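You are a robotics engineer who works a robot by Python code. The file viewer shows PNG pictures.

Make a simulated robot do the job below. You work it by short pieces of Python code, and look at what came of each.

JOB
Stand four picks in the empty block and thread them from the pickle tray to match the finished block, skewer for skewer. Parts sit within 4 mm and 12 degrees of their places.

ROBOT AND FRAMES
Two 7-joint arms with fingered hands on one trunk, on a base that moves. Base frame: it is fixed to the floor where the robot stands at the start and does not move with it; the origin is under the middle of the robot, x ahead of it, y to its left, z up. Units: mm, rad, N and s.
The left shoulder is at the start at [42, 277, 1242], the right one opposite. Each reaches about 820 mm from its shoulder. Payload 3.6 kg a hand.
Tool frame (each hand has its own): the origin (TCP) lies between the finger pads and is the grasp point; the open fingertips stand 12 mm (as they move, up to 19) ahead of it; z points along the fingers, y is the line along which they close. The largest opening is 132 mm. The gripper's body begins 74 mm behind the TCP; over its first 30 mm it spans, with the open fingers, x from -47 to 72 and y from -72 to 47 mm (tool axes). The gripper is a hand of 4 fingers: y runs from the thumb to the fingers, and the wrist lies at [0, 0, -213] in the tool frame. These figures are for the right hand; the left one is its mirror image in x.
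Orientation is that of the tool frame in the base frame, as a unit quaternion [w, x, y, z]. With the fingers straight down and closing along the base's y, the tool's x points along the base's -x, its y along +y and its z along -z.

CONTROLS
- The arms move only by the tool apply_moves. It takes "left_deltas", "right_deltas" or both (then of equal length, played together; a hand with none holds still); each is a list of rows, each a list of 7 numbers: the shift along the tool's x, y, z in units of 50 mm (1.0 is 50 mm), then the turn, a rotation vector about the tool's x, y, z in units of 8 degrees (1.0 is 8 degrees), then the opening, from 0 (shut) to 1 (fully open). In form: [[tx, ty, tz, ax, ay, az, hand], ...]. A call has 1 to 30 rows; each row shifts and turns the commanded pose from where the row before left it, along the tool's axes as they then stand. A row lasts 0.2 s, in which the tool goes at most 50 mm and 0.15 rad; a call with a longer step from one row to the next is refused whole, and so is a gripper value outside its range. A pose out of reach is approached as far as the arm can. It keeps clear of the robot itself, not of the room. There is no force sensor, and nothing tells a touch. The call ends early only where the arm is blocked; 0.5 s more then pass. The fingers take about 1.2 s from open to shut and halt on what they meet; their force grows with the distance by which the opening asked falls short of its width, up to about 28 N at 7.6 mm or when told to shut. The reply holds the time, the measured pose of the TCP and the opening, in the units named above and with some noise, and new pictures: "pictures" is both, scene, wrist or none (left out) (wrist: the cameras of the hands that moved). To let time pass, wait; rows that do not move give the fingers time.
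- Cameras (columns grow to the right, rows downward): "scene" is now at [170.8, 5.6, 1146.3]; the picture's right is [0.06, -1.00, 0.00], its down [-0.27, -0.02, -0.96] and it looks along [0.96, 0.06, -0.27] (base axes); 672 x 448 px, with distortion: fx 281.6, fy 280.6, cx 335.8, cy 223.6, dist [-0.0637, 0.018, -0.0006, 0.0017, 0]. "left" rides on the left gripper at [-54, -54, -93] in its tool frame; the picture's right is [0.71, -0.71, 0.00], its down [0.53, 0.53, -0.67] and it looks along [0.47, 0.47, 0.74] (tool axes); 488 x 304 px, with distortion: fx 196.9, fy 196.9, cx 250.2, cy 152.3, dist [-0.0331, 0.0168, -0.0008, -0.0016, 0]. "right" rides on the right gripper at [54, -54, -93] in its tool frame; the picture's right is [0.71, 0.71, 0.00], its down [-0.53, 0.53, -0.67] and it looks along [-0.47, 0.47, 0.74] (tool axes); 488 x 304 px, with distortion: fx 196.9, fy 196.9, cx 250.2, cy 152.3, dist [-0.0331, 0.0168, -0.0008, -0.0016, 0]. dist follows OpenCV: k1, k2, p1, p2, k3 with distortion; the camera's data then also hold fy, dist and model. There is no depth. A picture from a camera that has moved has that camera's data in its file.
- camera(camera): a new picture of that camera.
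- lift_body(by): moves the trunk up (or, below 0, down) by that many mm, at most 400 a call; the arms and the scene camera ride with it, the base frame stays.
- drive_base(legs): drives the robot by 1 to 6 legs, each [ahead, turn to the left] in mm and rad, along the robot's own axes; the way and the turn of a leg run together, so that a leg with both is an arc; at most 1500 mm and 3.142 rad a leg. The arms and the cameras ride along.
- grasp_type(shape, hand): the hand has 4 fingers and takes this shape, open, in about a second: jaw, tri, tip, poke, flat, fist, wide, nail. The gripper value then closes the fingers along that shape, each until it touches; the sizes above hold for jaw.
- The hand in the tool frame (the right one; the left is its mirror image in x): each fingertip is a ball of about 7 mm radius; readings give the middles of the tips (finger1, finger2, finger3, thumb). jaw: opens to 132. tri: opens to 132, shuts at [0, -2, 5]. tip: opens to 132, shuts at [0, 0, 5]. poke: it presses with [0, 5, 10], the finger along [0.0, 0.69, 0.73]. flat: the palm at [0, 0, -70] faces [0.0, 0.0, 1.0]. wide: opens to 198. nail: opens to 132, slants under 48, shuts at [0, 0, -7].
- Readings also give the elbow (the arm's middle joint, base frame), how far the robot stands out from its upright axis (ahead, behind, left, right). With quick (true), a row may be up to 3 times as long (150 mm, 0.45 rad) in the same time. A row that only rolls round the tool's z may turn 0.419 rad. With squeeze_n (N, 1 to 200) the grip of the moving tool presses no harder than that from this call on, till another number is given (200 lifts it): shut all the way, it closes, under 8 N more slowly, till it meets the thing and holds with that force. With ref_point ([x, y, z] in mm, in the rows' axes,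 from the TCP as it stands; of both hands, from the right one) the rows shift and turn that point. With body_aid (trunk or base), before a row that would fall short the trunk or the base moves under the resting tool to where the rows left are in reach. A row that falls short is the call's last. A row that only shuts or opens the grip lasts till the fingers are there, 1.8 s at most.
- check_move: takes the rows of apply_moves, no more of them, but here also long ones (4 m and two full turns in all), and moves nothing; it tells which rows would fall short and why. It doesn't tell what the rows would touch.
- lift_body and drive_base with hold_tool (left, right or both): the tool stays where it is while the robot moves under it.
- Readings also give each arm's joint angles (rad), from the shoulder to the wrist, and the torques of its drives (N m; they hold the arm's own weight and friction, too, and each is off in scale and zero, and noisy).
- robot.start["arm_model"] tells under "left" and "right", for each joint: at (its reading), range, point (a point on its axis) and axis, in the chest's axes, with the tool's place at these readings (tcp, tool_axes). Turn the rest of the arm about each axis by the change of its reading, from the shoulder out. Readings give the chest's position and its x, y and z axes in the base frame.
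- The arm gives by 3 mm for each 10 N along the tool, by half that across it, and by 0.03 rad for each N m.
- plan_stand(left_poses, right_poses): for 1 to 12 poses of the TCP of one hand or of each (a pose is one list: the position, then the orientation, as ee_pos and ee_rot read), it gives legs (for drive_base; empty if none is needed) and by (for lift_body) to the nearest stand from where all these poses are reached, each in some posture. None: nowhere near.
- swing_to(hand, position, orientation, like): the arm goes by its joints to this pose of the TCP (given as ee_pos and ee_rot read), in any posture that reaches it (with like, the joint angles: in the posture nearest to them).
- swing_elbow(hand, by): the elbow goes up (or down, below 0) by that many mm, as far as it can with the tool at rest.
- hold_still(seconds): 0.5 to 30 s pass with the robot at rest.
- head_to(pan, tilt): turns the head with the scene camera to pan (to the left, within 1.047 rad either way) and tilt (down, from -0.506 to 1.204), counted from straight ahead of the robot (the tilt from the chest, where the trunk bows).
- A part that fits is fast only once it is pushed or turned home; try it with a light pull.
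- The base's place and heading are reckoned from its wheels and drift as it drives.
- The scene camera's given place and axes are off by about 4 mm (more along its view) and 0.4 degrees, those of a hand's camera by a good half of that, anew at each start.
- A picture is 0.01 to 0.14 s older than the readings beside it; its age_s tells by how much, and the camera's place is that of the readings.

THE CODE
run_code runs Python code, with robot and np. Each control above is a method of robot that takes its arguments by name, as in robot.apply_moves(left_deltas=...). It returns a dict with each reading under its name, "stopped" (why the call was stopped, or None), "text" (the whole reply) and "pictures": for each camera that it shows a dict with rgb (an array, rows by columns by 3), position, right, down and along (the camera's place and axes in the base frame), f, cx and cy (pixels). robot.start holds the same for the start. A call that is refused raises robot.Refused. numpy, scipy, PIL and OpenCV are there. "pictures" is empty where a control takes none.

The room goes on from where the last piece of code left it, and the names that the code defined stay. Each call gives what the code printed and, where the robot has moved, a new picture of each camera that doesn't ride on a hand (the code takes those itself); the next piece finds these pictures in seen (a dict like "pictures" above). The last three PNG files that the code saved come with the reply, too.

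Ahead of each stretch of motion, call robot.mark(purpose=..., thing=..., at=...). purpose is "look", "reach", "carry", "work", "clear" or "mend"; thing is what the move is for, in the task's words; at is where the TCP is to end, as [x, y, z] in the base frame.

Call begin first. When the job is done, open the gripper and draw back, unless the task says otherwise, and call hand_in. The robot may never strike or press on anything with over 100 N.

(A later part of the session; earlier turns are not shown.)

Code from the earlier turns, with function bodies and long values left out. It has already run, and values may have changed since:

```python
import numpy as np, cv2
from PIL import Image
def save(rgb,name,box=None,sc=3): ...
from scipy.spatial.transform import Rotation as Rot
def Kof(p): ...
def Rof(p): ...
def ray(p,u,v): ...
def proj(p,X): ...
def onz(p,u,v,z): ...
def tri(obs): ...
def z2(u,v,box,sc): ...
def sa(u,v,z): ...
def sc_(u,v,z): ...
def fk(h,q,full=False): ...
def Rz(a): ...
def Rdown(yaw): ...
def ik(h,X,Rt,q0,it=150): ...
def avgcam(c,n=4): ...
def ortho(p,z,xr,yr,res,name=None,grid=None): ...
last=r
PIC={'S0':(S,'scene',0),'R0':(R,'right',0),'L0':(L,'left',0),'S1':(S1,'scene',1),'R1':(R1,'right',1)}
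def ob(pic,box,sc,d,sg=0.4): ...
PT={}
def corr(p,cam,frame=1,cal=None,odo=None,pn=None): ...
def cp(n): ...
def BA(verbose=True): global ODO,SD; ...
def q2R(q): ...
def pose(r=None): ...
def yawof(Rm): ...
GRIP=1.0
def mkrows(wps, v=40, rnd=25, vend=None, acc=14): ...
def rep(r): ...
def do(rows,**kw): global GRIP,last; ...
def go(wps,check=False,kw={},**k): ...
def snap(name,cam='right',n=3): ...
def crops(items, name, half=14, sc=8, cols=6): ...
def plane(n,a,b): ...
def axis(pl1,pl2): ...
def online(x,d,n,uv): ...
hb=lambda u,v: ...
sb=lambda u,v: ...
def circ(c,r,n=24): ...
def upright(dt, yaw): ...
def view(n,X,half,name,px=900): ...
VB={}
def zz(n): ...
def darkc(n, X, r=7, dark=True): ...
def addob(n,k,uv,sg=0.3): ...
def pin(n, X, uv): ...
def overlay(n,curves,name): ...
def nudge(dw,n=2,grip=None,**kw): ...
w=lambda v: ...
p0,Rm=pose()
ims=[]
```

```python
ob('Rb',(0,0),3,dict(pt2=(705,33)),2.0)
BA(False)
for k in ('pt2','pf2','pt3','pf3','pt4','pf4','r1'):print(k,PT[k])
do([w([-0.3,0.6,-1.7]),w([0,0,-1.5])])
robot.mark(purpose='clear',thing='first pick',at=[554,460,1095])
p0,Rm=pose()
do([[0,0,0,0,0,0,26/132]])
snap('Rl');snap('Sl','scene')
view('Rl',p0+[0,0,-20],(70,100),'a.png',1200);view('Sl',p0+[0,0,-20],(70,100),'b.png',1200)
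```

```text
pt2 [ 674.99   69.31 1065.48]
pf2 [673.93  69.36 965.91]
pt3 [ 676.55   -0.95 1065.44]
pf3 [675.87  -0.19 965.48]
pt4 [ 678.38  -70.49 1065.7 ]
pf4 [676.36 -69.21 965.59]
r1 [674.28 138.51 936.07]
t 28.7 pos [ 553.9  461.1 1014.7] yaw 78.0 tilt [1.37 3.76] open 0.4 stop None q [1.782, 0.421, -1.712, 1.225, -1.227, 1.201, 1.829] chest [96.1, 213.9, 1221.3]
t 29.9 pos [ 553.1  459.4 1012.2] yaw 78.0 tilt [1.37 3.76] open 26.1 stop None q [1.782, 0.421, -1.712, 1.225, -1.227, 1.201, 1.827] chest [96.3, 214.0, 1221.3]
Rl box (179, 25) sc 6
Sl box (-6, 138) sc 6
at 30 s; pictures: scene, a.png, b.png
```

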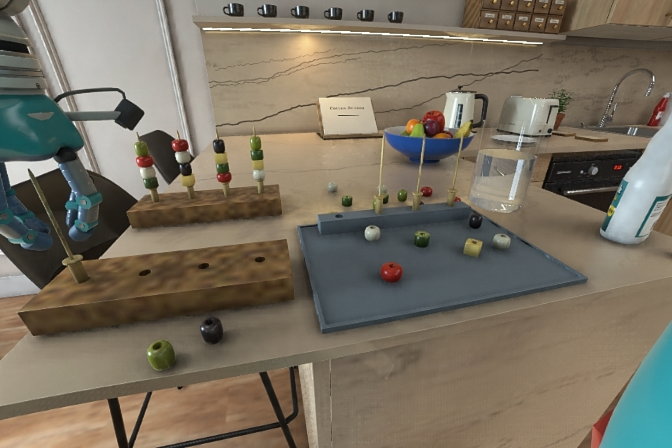

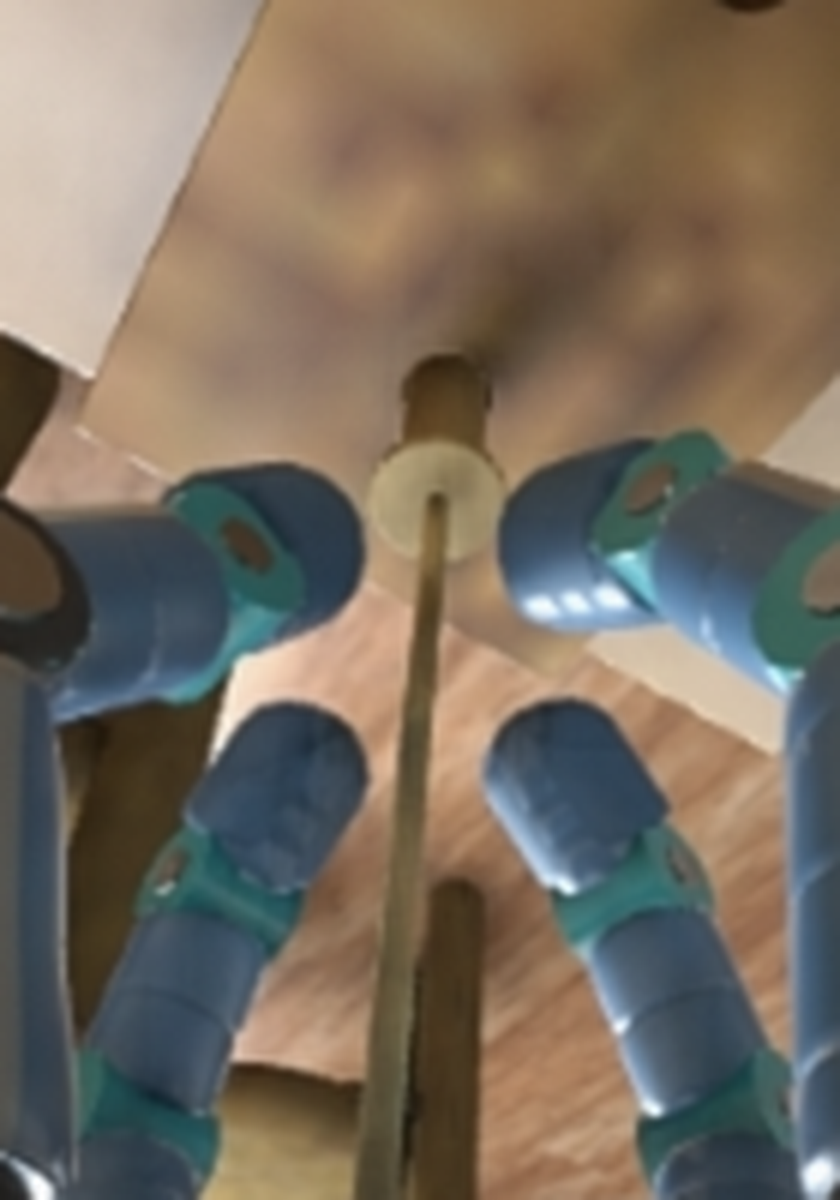

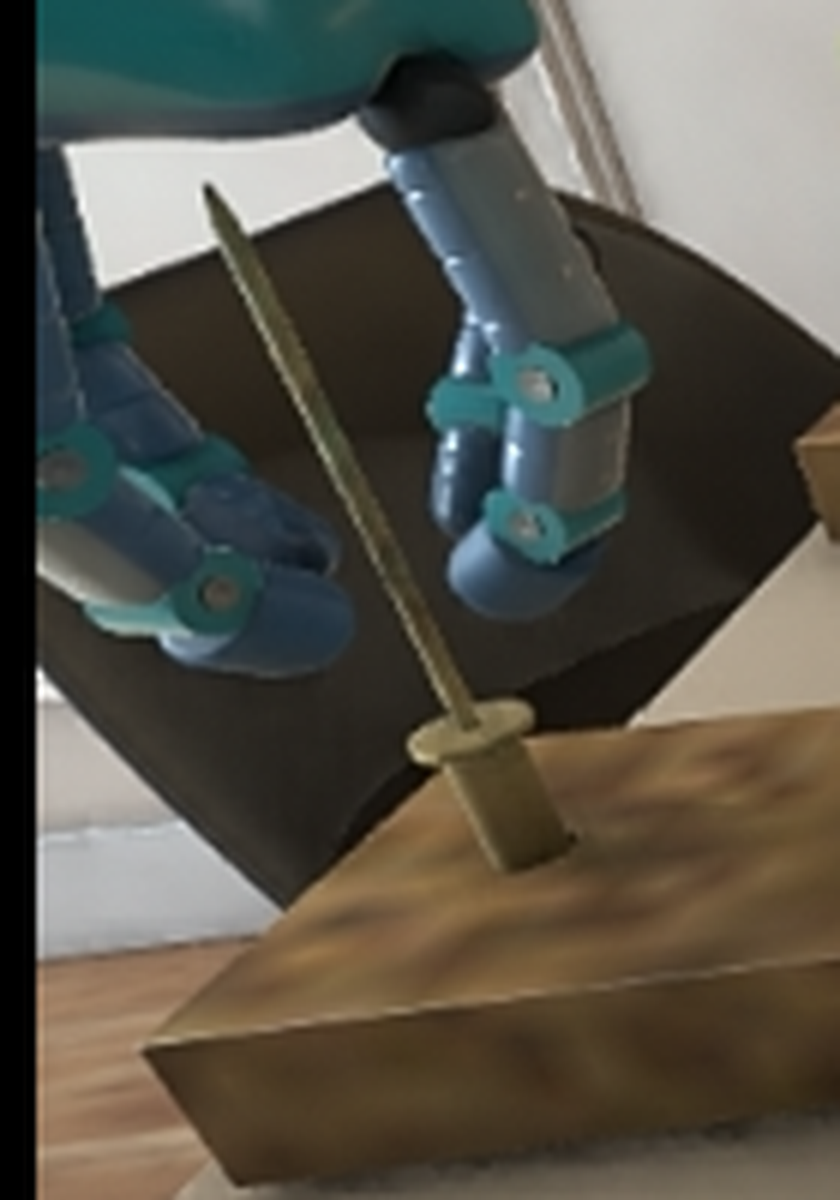

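```python
ob('Rl',*VB['Rl'],dict(k1f=(436,499)));ob('Sl',*VB['Sl'],dict(k1f=(471,728),k1t=(207,183)))
CMD=[pose()[0].copy(),pose()[1].copy()];CMD[0]=np.array([554.,460,1013])
meas=lambda r=None:(np.array((r or last)['right_ee_pos'],float),q2R((r or last)['right_ee_rot']))
def pose(r=None): return meas(r) if r is not None else (CMD[0].copy(),CMD[1].copy())
def do(rows,blend=0.25,**kw):
    global last,GRIP
    for i in range(0,len(rows),30):
        ch=rows[i:i+30]
        r=robot.apply_moves(right_deltas=ch,**kw);last=r;GRIP=ch[-1][6]
        for q in ch:
            CMD[0]=CMD[0]+CMD[1]@np.array(q[:3])*50;CMD[1]=CMD[1]@Rot.from_rotvec(np.radians(8)*np.array(q[3:6])).as_matrix()
        if r['stopped']:
            print(r['text']);CMD[0],CMD[1]=meas();break
    p,Rm=meas();e=p-CMD[0];er=Rot.from_matrix(Rm@CMD[1].T).as_rotvec()
    CMD[0]=CMD[0]+blend*e;CMD[1]=Rot.from_rotvec(blend*er).as_matrix()@CMD[1]
    rep(last);print('   off',e,np.degrees(er));return last
def snap(name,cam='right',n=3):
    p=avgcam(cam,n);p['tcp']=meas();p['cmd']=pose();p['tips']=np.array(last['right_fingertips']);PIC[name]=(p,cam,1);return p
p0,_=pose()
robot.mark(purpose='clear',thing='first pick',at=[554,460,1095])
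rows=mkrows([((p0[0],p0[1],1110),78,30,25),((674.3,69.3,1110),45,30,40),((674.3,69.3,1012),45,22,22)],rnd=22)
print(len(rows))
robot.mark(purpose='reach',thing='second pick',at=[674,69,1012])
do(rows)
snap('Rm');snap('Sm','scene');p0,_=pose()
save(PIC['Rm'][0]['rgb'],'a.png',None,3);view('Sm',p0+[0,0,-10],(45,60),'b.png',1080)
```

```text
21
t 34.6 pos [ 672.7   69.8 1010.6] yaw 45.2 tilt [-0.28  0.38] open 22.9 stop None q [1.714, 1.504, -1.934, 1.857, -1.326, 1.154, 1.892] chest [96.1, 213.9, 1221.2]
   off [-1.6  0.5 -1.4] [0.38 0.28 0.18]
Sm box (336, 115) sc 9
at 35 s; pictures: scene, a.png, b.png
```

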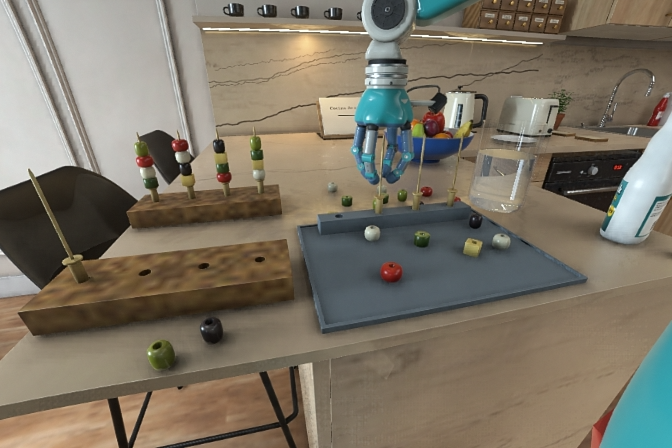

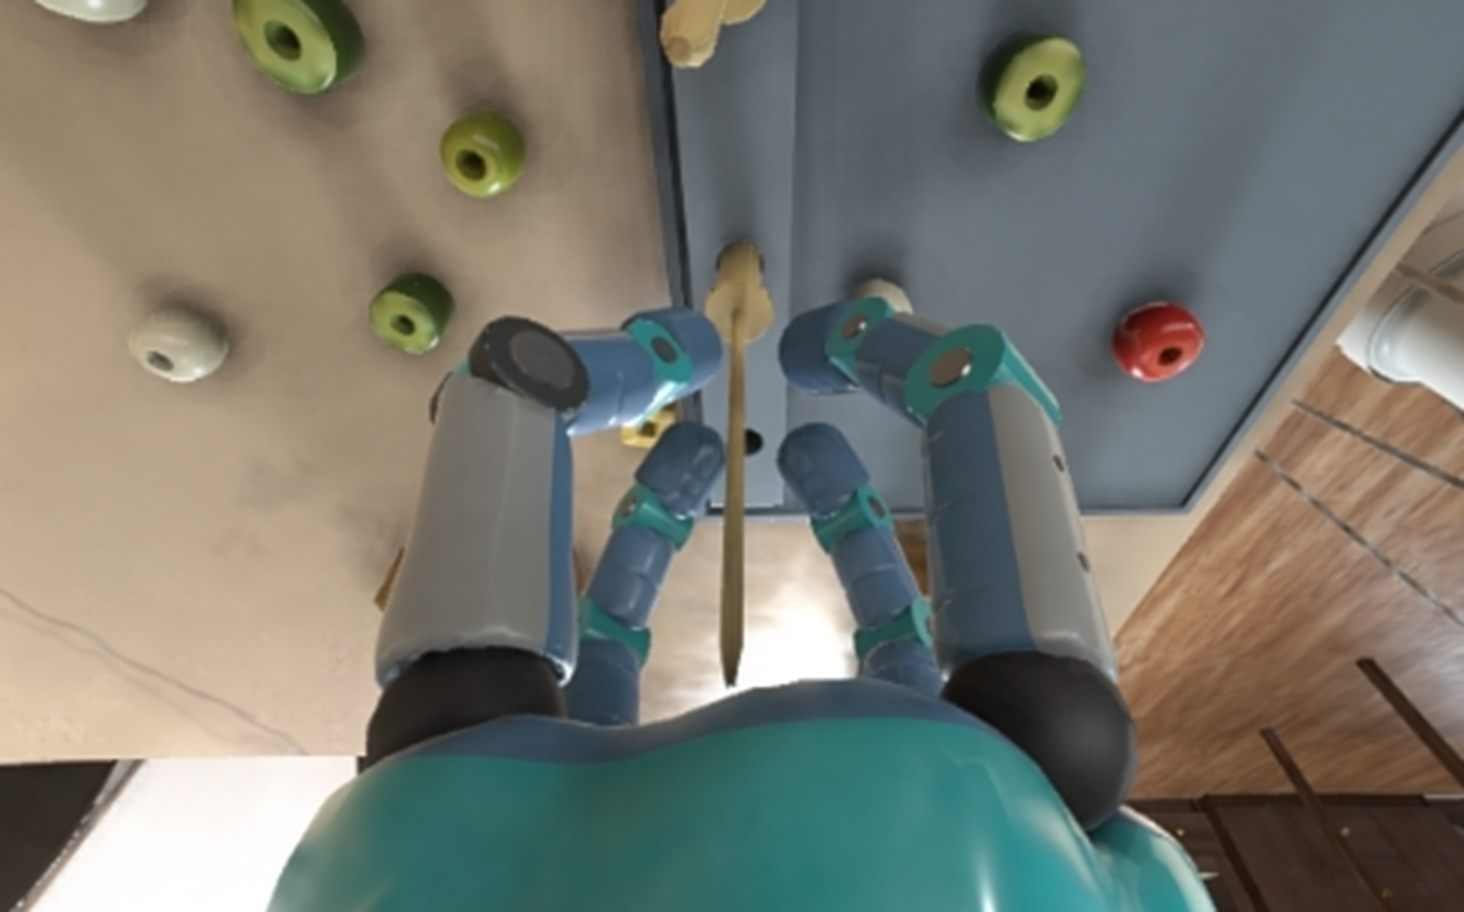

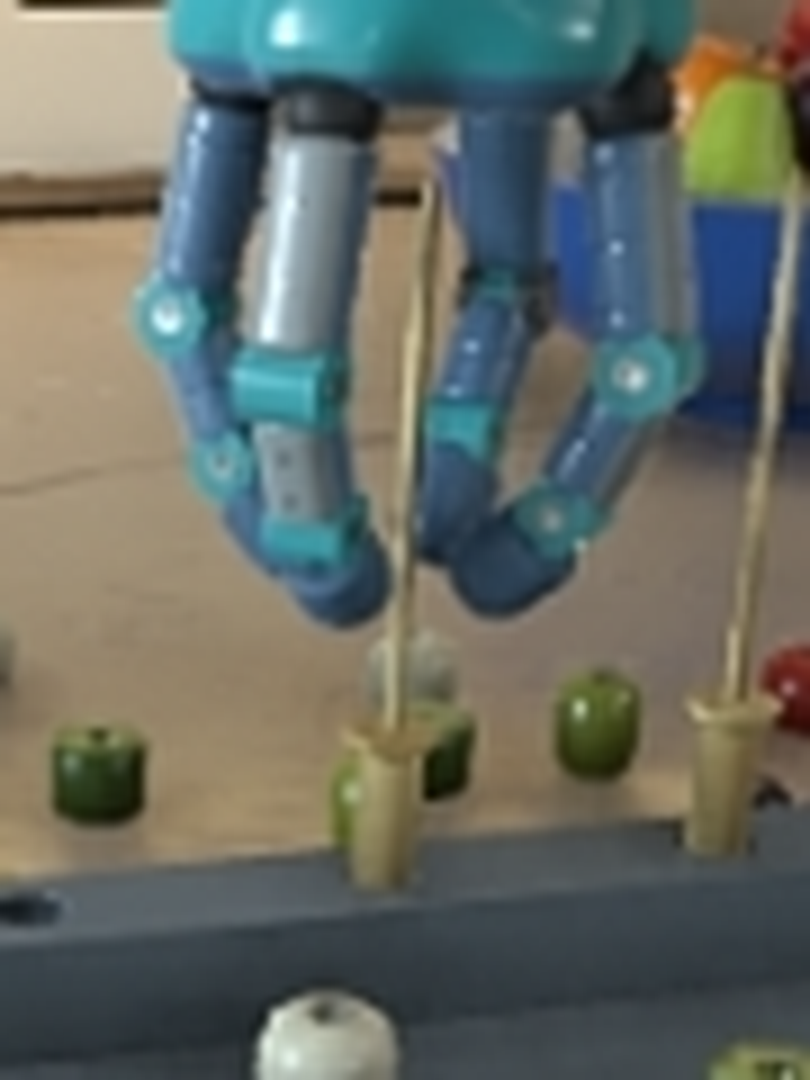

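```python
ob('Rm',(0,0),3,dict(gh3=(283,41),go2=(470,164),gh2=(403,325),on3=(157,360),gh1=(1040,91),tom1=(1170,356),pf2=(739,311),pt2=(731,686),tFL=(1189,513)))
rows=mkrows([(p0+[2.4,-0.2,0.5],None,16)])+[[0,0,0,0,0,0,0.0]]
do(rows,squeeze_n=15);print(last['right_fingertips'])
snap('Rn');snap('Sn','scene');p0,_=pose()
view('Rn',p0+[0,0,-20],(70,100),'a.png',1200);view('Sn',p0+[0,0,-10],(45,60),'b.png',1080)
```

```text
t 36.2 pos [ 675.8   68.7 1013.2] yaw 45.2 tilt [-0.28  0.38] open 0.0 stop None q [1.714, 1.504, -1.932, 1.848, -1.321, 1.157, 1.881] chest [96.3, 213.8, 1221.2]
   off [-0.5  -0.52  1.05] [0.28 0.21 0.13]
[[3.4, 0.1, 4.4], [-0.1, 6.9, 4.8], [-6.9, 0.3, 4.6], [-0.5, -3.4, 4.1]]
Rn box (178, 26) sc 6
Sn box (335, 114) sc 9
at 36 s; pictures: scene, a.png, b.png
```

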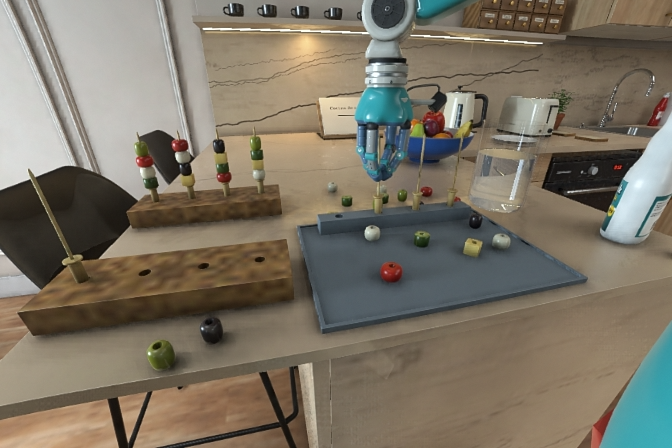

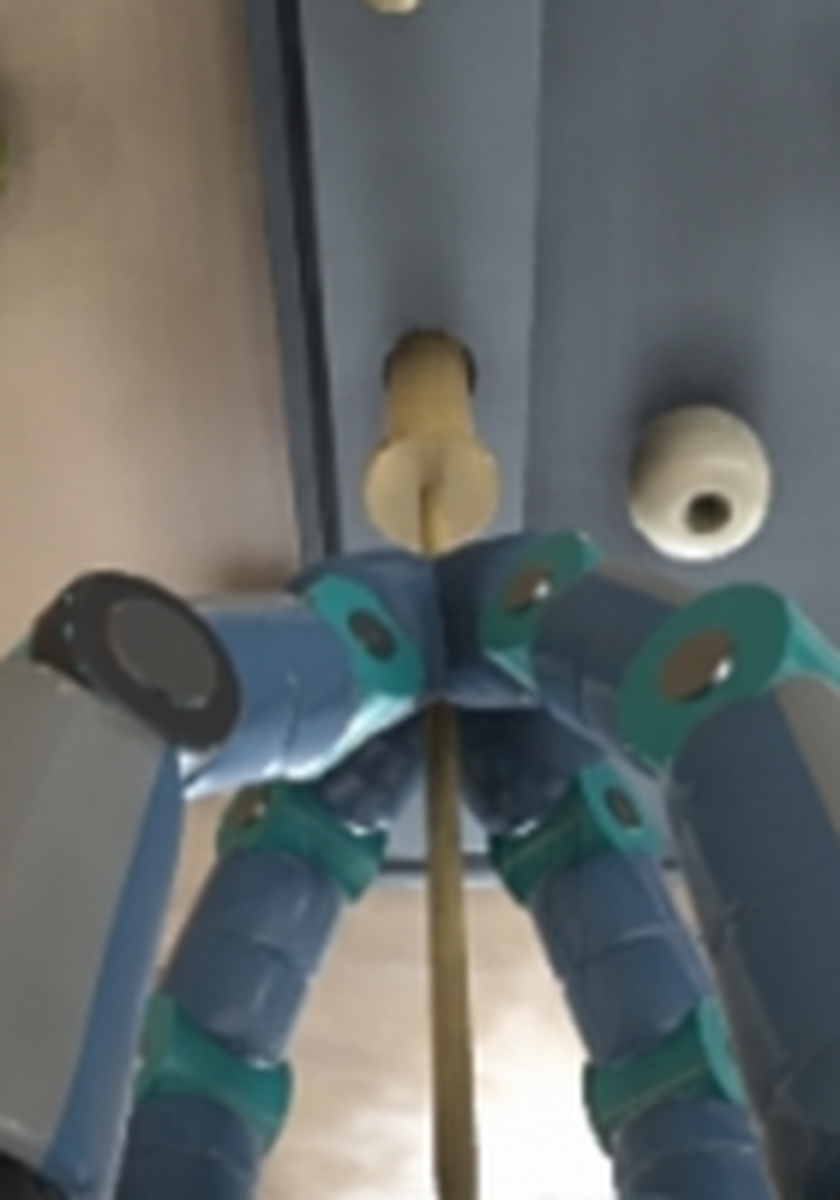

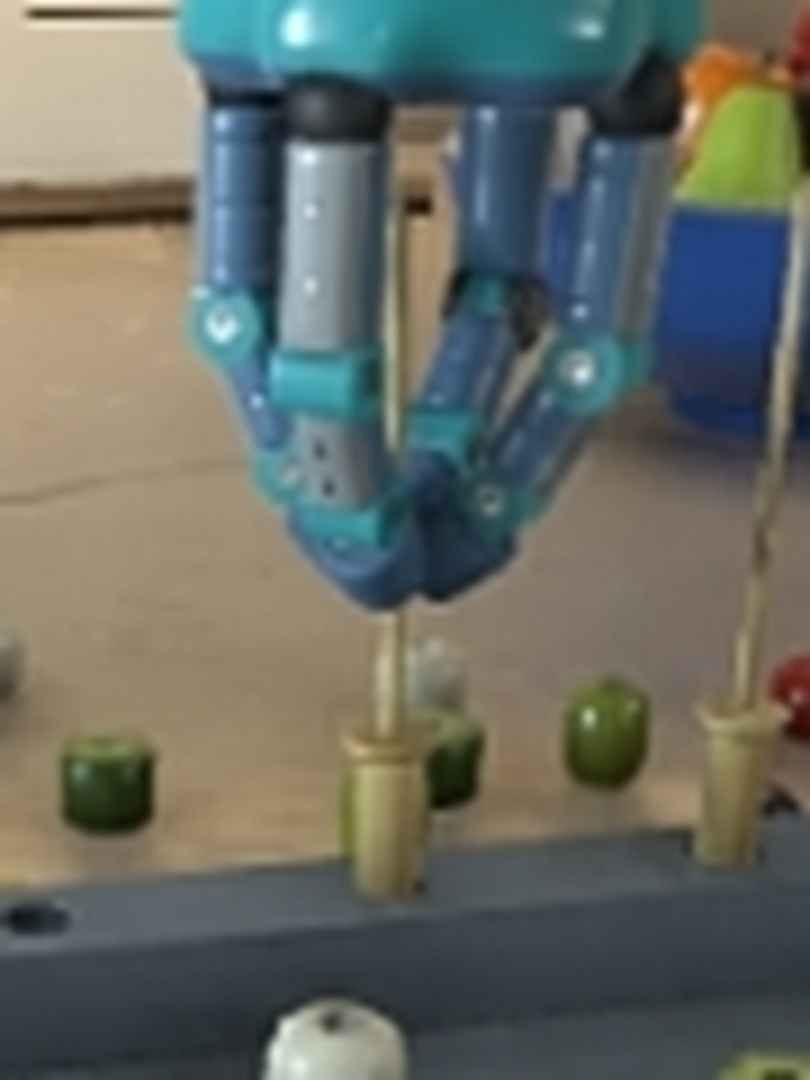

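```python
robot.mark(purpose='mend',thing='second pick',at=[676,69,1012])
do([[0,0,0,0,0,0,8/132],[0,0,0,0,0,0,0.8/132],[0,0,0,0,0,0,0.8/132]],squeeze_n=15);print(last['right_fingertips'])
snap('Rn','right');snap('Sn','scene');p0,_=pose()
view('Rn',p0+[0,0,-20],(70,100),'a.png',1200);view('Sn',p0+[0,0,-10],(45,60),'b.png',1080)
```

```text
t 37.9 pos [ 675.8   68.8 1013.2] yaw 45.2 tilt [-0.28  0.38] open 0.0 stop None q [1.714, 1.504, -1.932, 1.848, -1.321, 1.157, 1.881] chest [96.2, 213.8, 1221.2]
   off [-0.38 -0.29  0.79] [0.21 0.16 0.1 ]
[[3.4, 0.1, 4.4], [-0.1, 6.9, 4.8], [-6.0, -0.5, 4.9], [-0.5, -3.4, 4.1]]
Rn box (178, 26) sc 6
Sn box (335, 114) sc 9
at 38 s; pictures: scene, a.png, b.png
```

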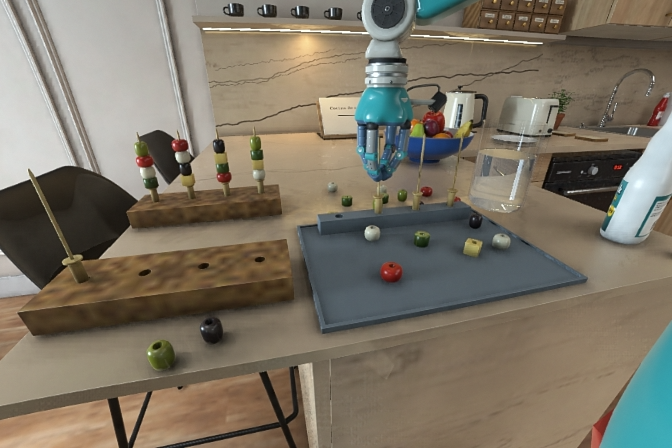

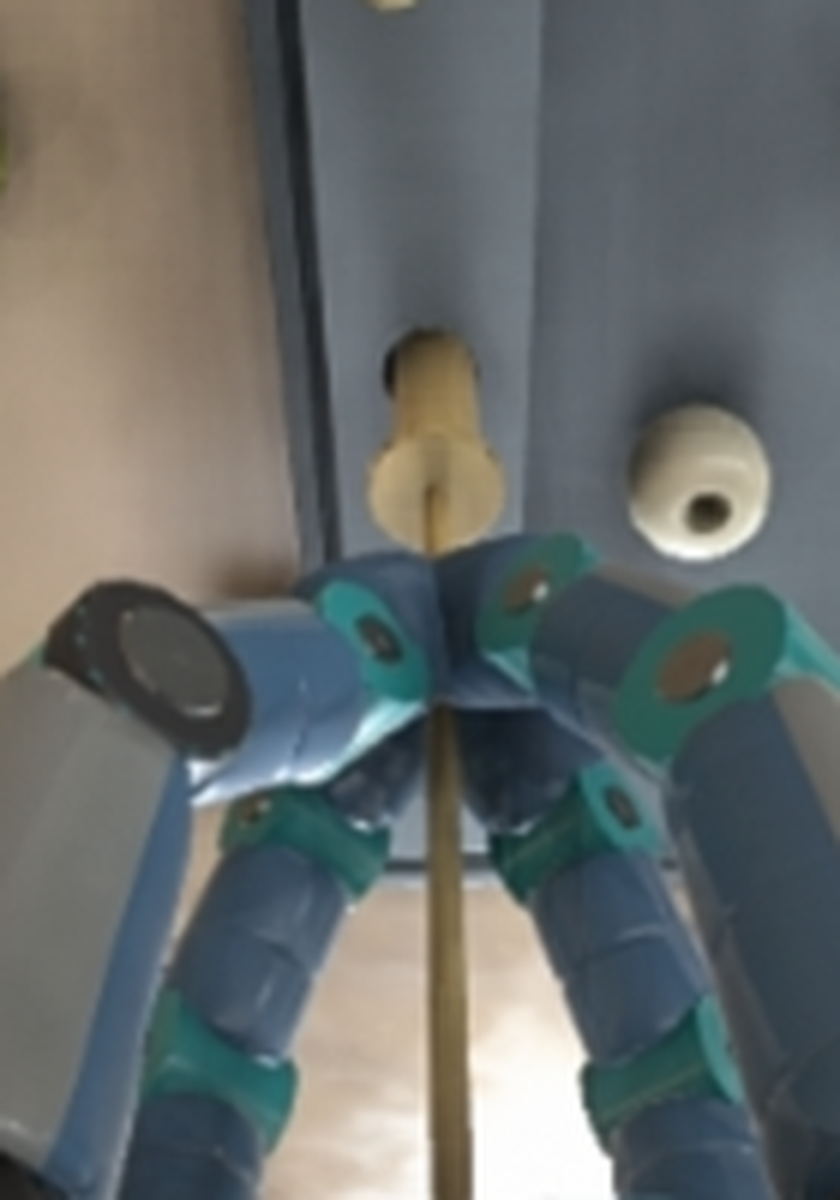

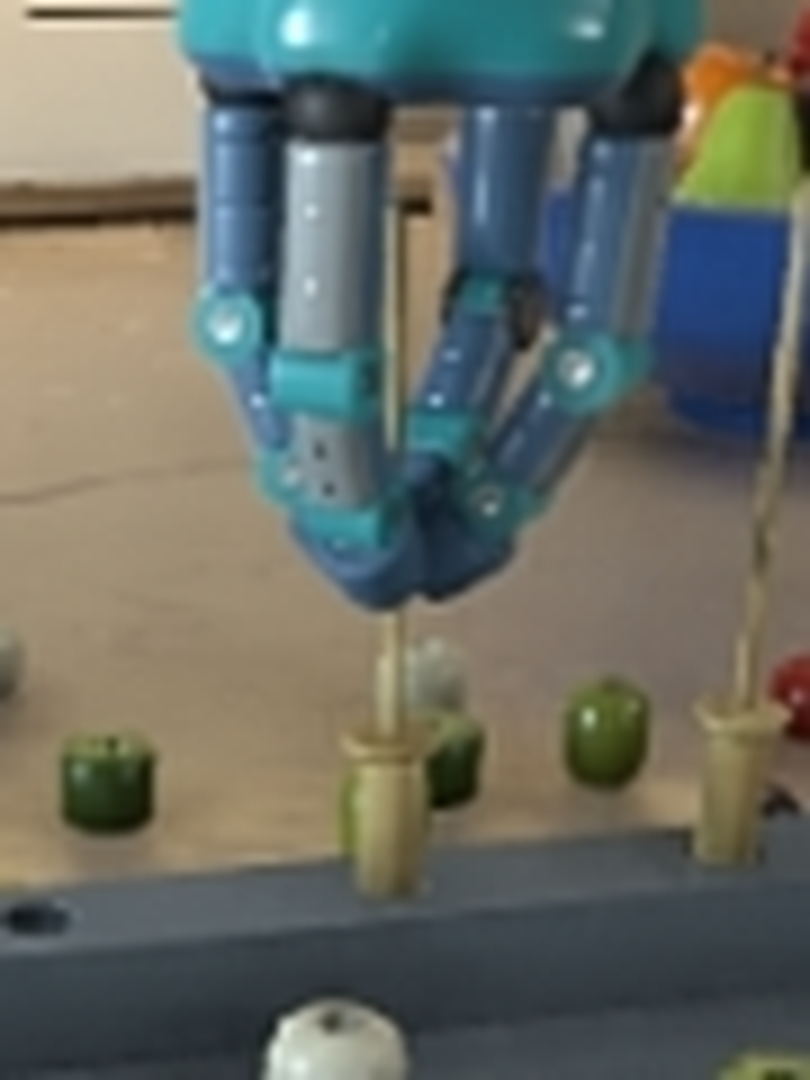

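```python
robot.mark(purpose='carry',thing='second pick',at=[554,394,1014])
p0,_=pose()
go([(p0+[0,0,48],45,0.8,12),((556,393,1058),72,0.8,28)],rnd=14,acc=8)
snap('Ro');snap('So','scene');p0,_=pose();print(last['right_fingertips'])
view('Ro',p0+[0,0,-20],(70,100),'a.png',1200);view('So',p0+[0,0,-40],(70,100),'b.png',1200)
```

```text
t 42.2 pos [ 557.3  394.6 1057.2] yaw 71.6 tilt [0.09 0.07] open 0.0 stop None q [1.84, 0.625, -1.696, 1.456, -1.189, 1.29, 1.963] chest [96.5, 214.0, 1223.8]
   off [ 1.3  1.6 -0.8] [ 0.07 -0.09 -0.39]
[[3.4, 0.1, 4.4], [-0.1, 6.9, 4.8], [-6.0, -0.5, 4.9], [-0.5, -3.4, 4.1]]
Ro box (179, 27) sc 6
So box (56, 113) sc 6
at 42 s; pictures: scene, a.png, b.png
```

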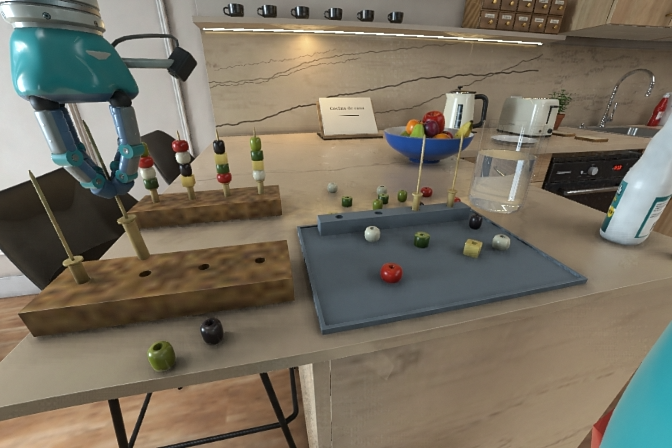

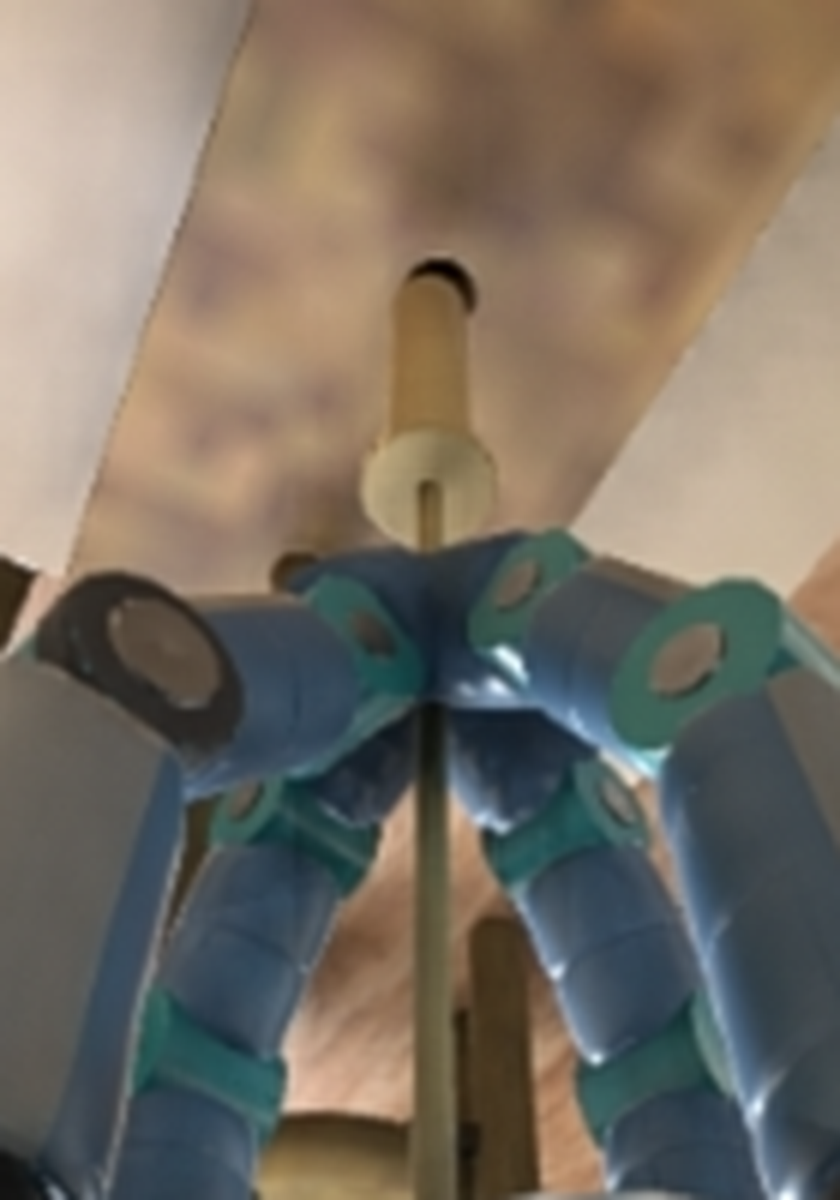

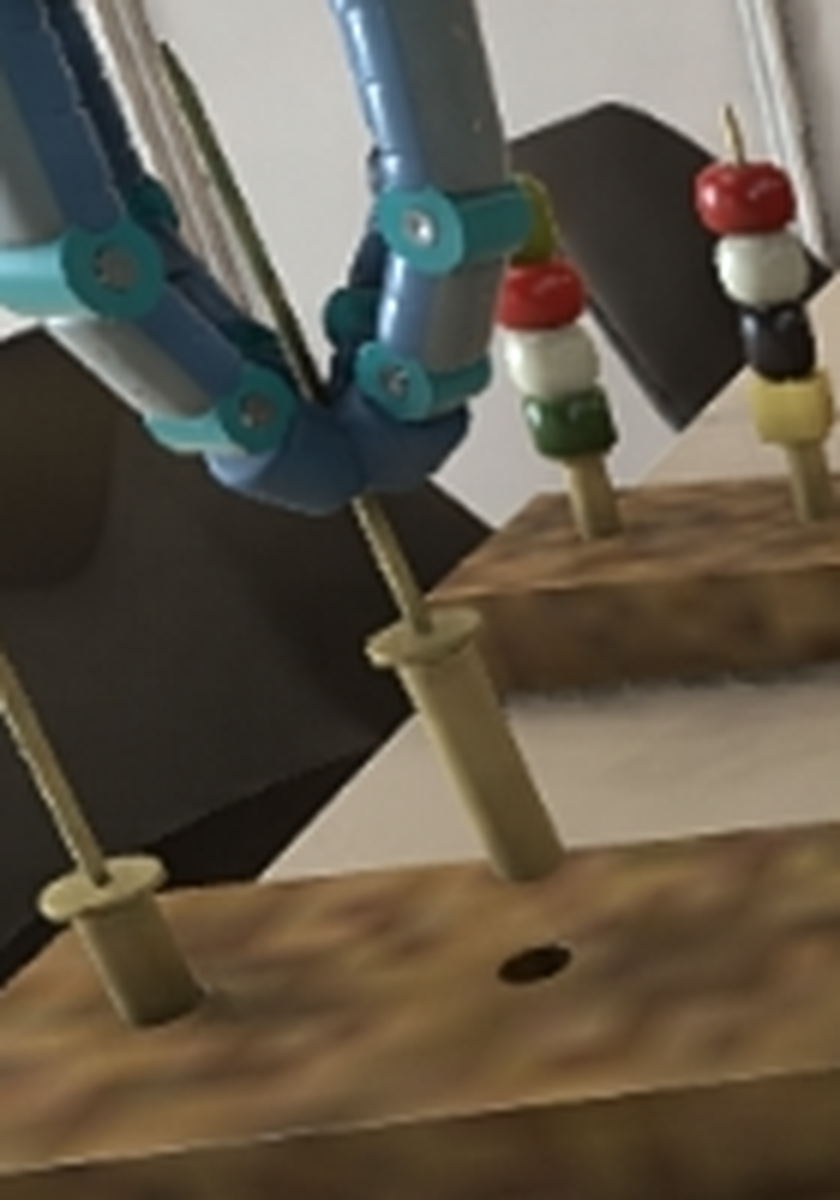

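```python
def measpick(nr,ns,hk,rh,rfoot,rtop,rfl,sh,sfoot,stop_,sfl):
    a=zz(nr);b=zz(ns)
    print('pins',pin(nr,PT[hk],a(*rh)),pin(ns,PT[hk],b(*sh)))
    x,d=axis(plane(nr,a(*rfoot),a(*rtop)),plane(ns,b(*sfoot),b(*stop_)))
    B=online(x,d,ns,b(*sfoot));F=online(x,d,ns,b(*sfl));F2=online(x,d,nr,a(*rfl))
    B=F-d/np.linalg.norm(d)*50.3
    print('foot-hole',B-PT[hk],'flange',F,F2,'tilt',np.degrees(d[:2]))
    ims=[]
    for n in(nr,ns):
        view(n,B+[0,0,15],(30,40),'a.png',960);overlay(n,[circ(B,5.85),circ(F,9),circ(PT[hk],6.5)],'a.png');ims.append(np.array(Image.open('a.png')))
    Image.fromarray(np.hstack(ims)).save('a.png')
    return B,d
B,d=measpick('Ro','So','h2',(441,294),(429,330),(434,1080),(429,489),(534,964),(529,860),(185,85),(424,632))
```

```text
pins [0.96 2.47 0.65] [-0.13 -0.01 -0.21]
foot-hole [ 4.22 -3.62 19.51] flange [ 556.77  395.4  1011.54] [ 556.72  395.49 1013.07] tilt [-1.88  3.4 ]
Ro box (220, 44) sc 12
So box (110, 205) sc 12
at 42 s; pictures: a.png
```

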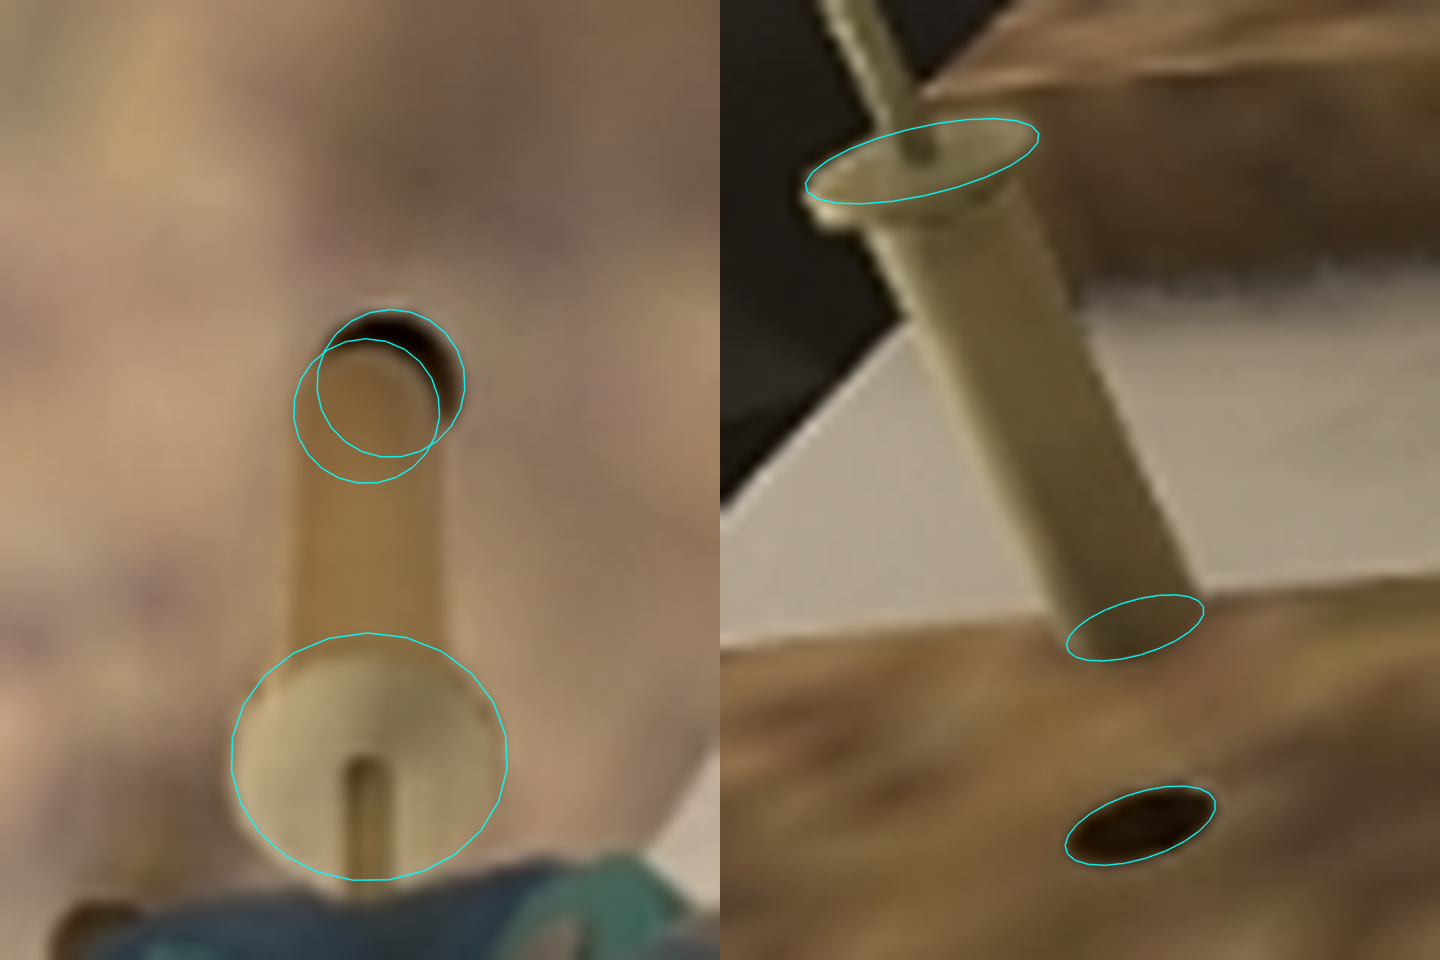

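```python
def tomouth(B,d,hk,h=3.0):
    p0,Rm=pose();dn=d/np.linalg.norm(d);Q=Rot.from_rotvec(np.cross(dn,[0,0,1.])).as_matrix()
    pm=0.5*(p0+meas()[0])
    tg=p0+(PT[hk]+[0,0,h]-(pm+Q@(B-pm)))
    go([(tg,Q@Rm,None)],v=7,acc=3)
def mouthview(nr,ns,hk,h):
    snap(nr);snap(ns,'scene');ims=[]
    for n in(nr,ns):
        view(n,PT[hk]+[0,0,22],(30,40),'a.png',960);overlay(n,[circ(PT[hk]+[0,0,h],5.85),circ(PT[hk]+[0,0,h+50.3],9),circ(PT[hk],6.4)],'a.png');ims.append(np.array(Image.open('a.png')))
    Image.fromarray(np.hstack(ims)).save('a.png')
    Image.fromarray(np.hstack([np.array(Image.fromarray(PIC[n][0]['rgb']).crop((*VB[n][0],VB[n][0][0]+60,VB[n][0][1]+80)).resize((720,960),Image.LANCZOS)) for n in(nr,ns)])).save('b.png')
tomouth(B+[-0.2,0.3,0],d,'h2',4)
mouthview('Rp','Sp','h2',4)
```

```text
t 43.5 pos [ 556.9  391.  1042.1] yaw 71.6 tilt [-1.68  3.31] open 0.0 stop None q [1.798, 0.667, -1.691, 1.511, -1.21, 1.211, 1.967] chest [96.5, 214.1, 1223.8]
   off [ 1.45 -0.03 -0.1 ] [-0.11 -0.16 -0.23]
Rp box (220, 49) sc 12
Sp box (109, 217) sc 12
at 43 s; pictures: scene, a.png, b.png
```

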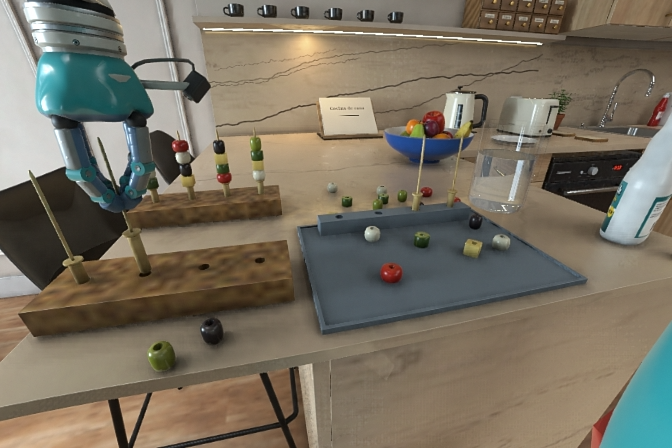

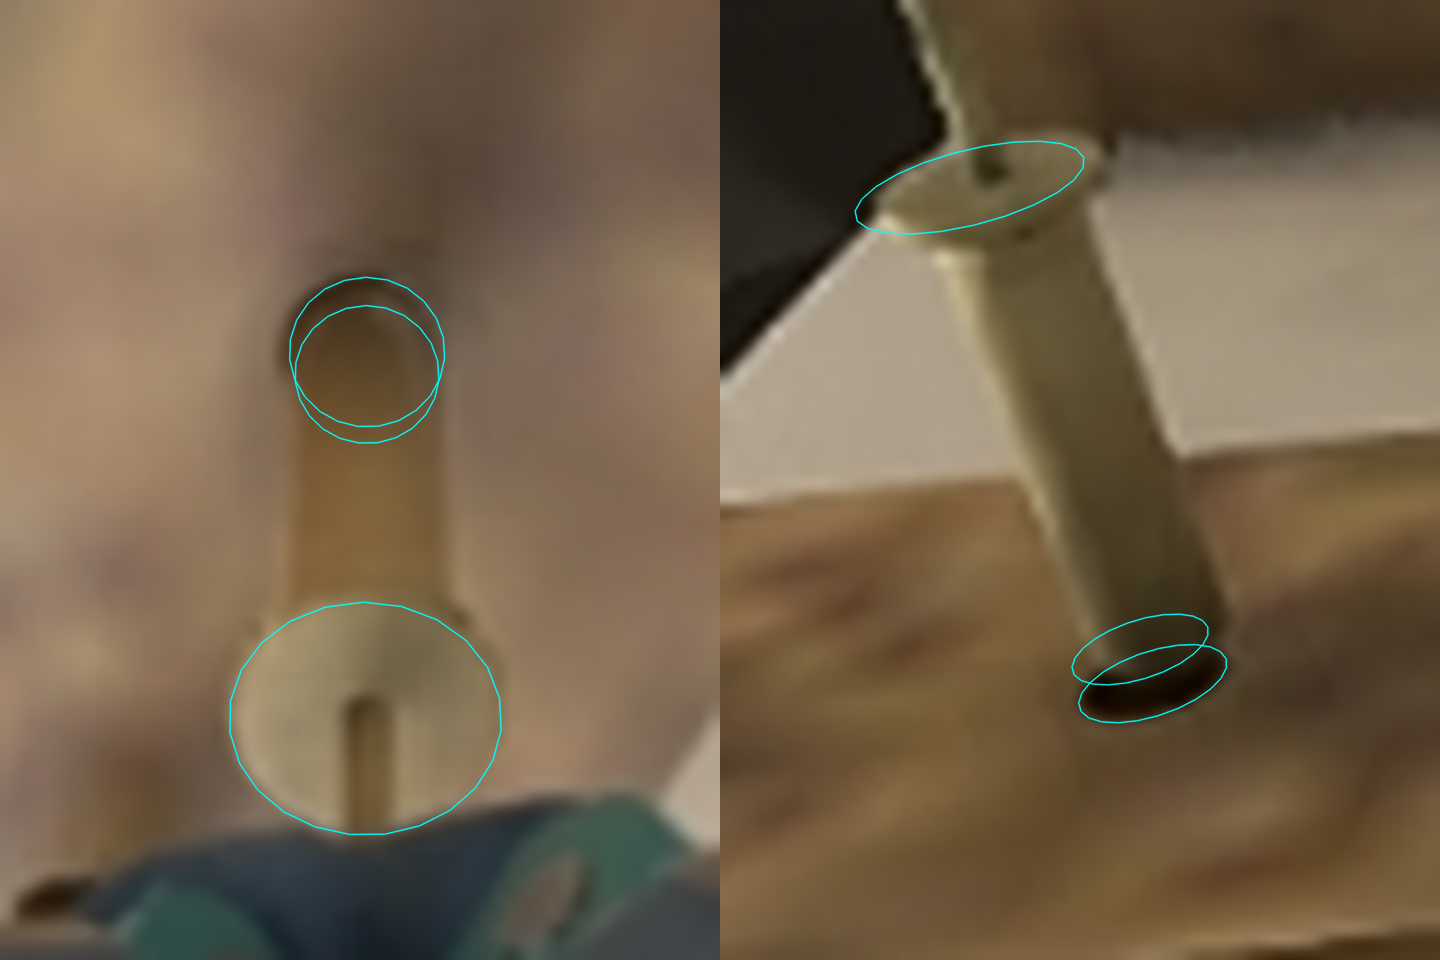

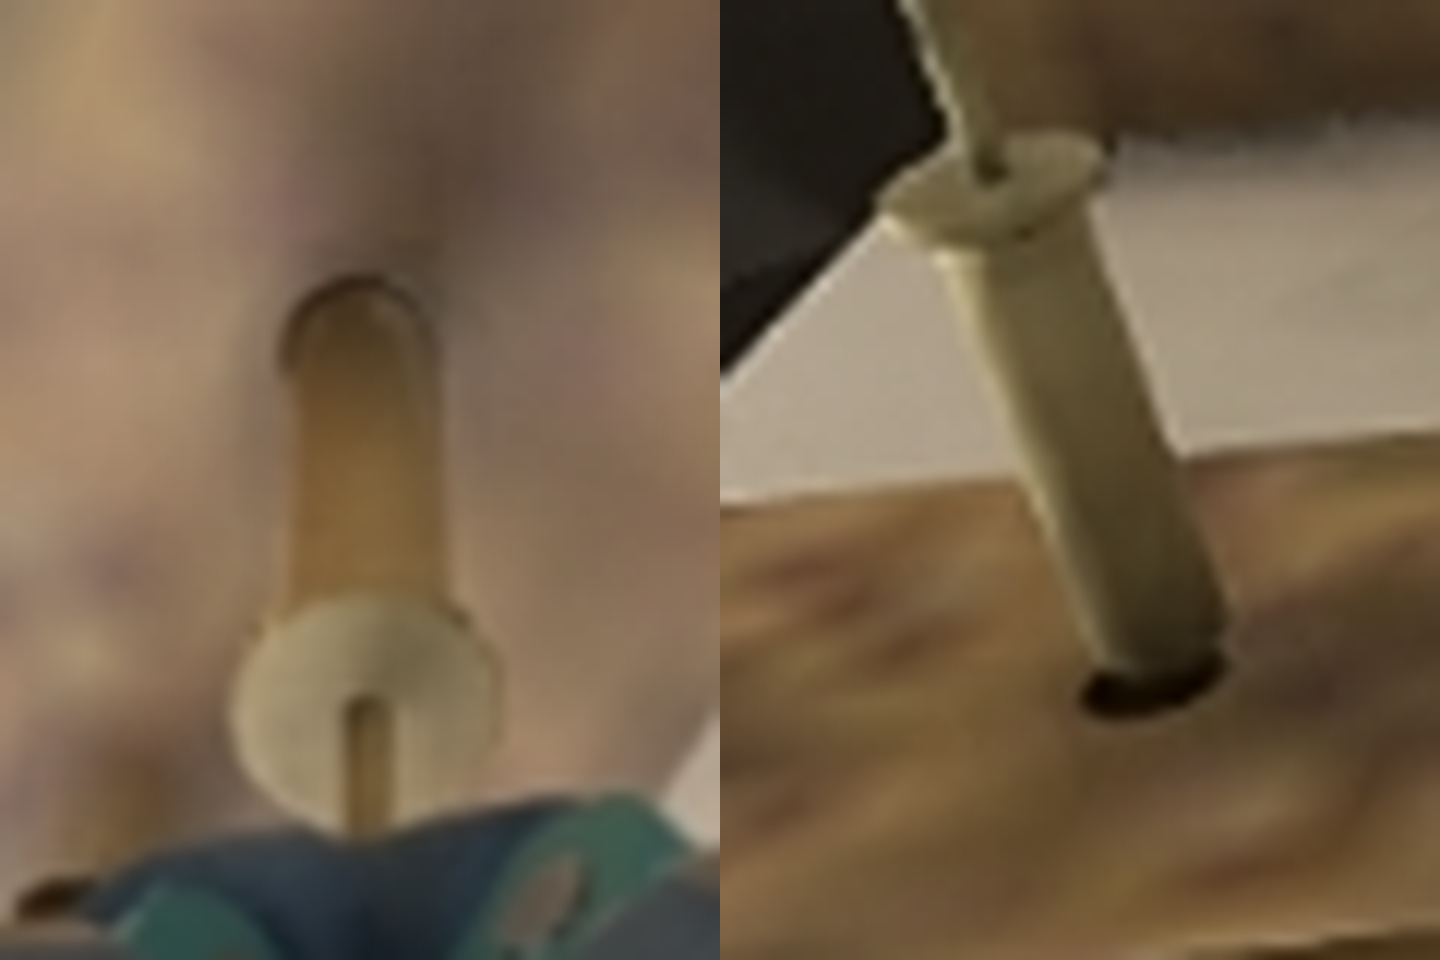

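```python
def steps(vs,grip=None,**kw):
    p0,Rm=pose();g=GRIP if grip is None else grip/132
    return do([[*(float(x) for x in Rm.T@np.array(v,float)/50),0,0,0,g] for v in vs],**kw)
steps([[0.1,1.7,-1],[0,0,-1],[0,0,-1.5],[0,0,-2],[0,0,-3],[0,0,-3]])
mouthview('Rq','Sq','h2',-7.5)
```

```text
t 45.2 pos [ 555.3  392.9 1029.7] yaw 71.5 tilt [-1.68  3.31] open 0.0 stop None q [1.78, 0.653, -1.698, 1.504, -1.225, 1.194, 1.974] chest [96.4, 214.1, 1223.8]
   off [-0.61  0.18 -0.97] [-0.08 -0.11 -0.33]
Rq box (218, 53) sc 12
Sq box (109, 217) sc 12
at 45 s; pictures: scene, a.png, b.png
```

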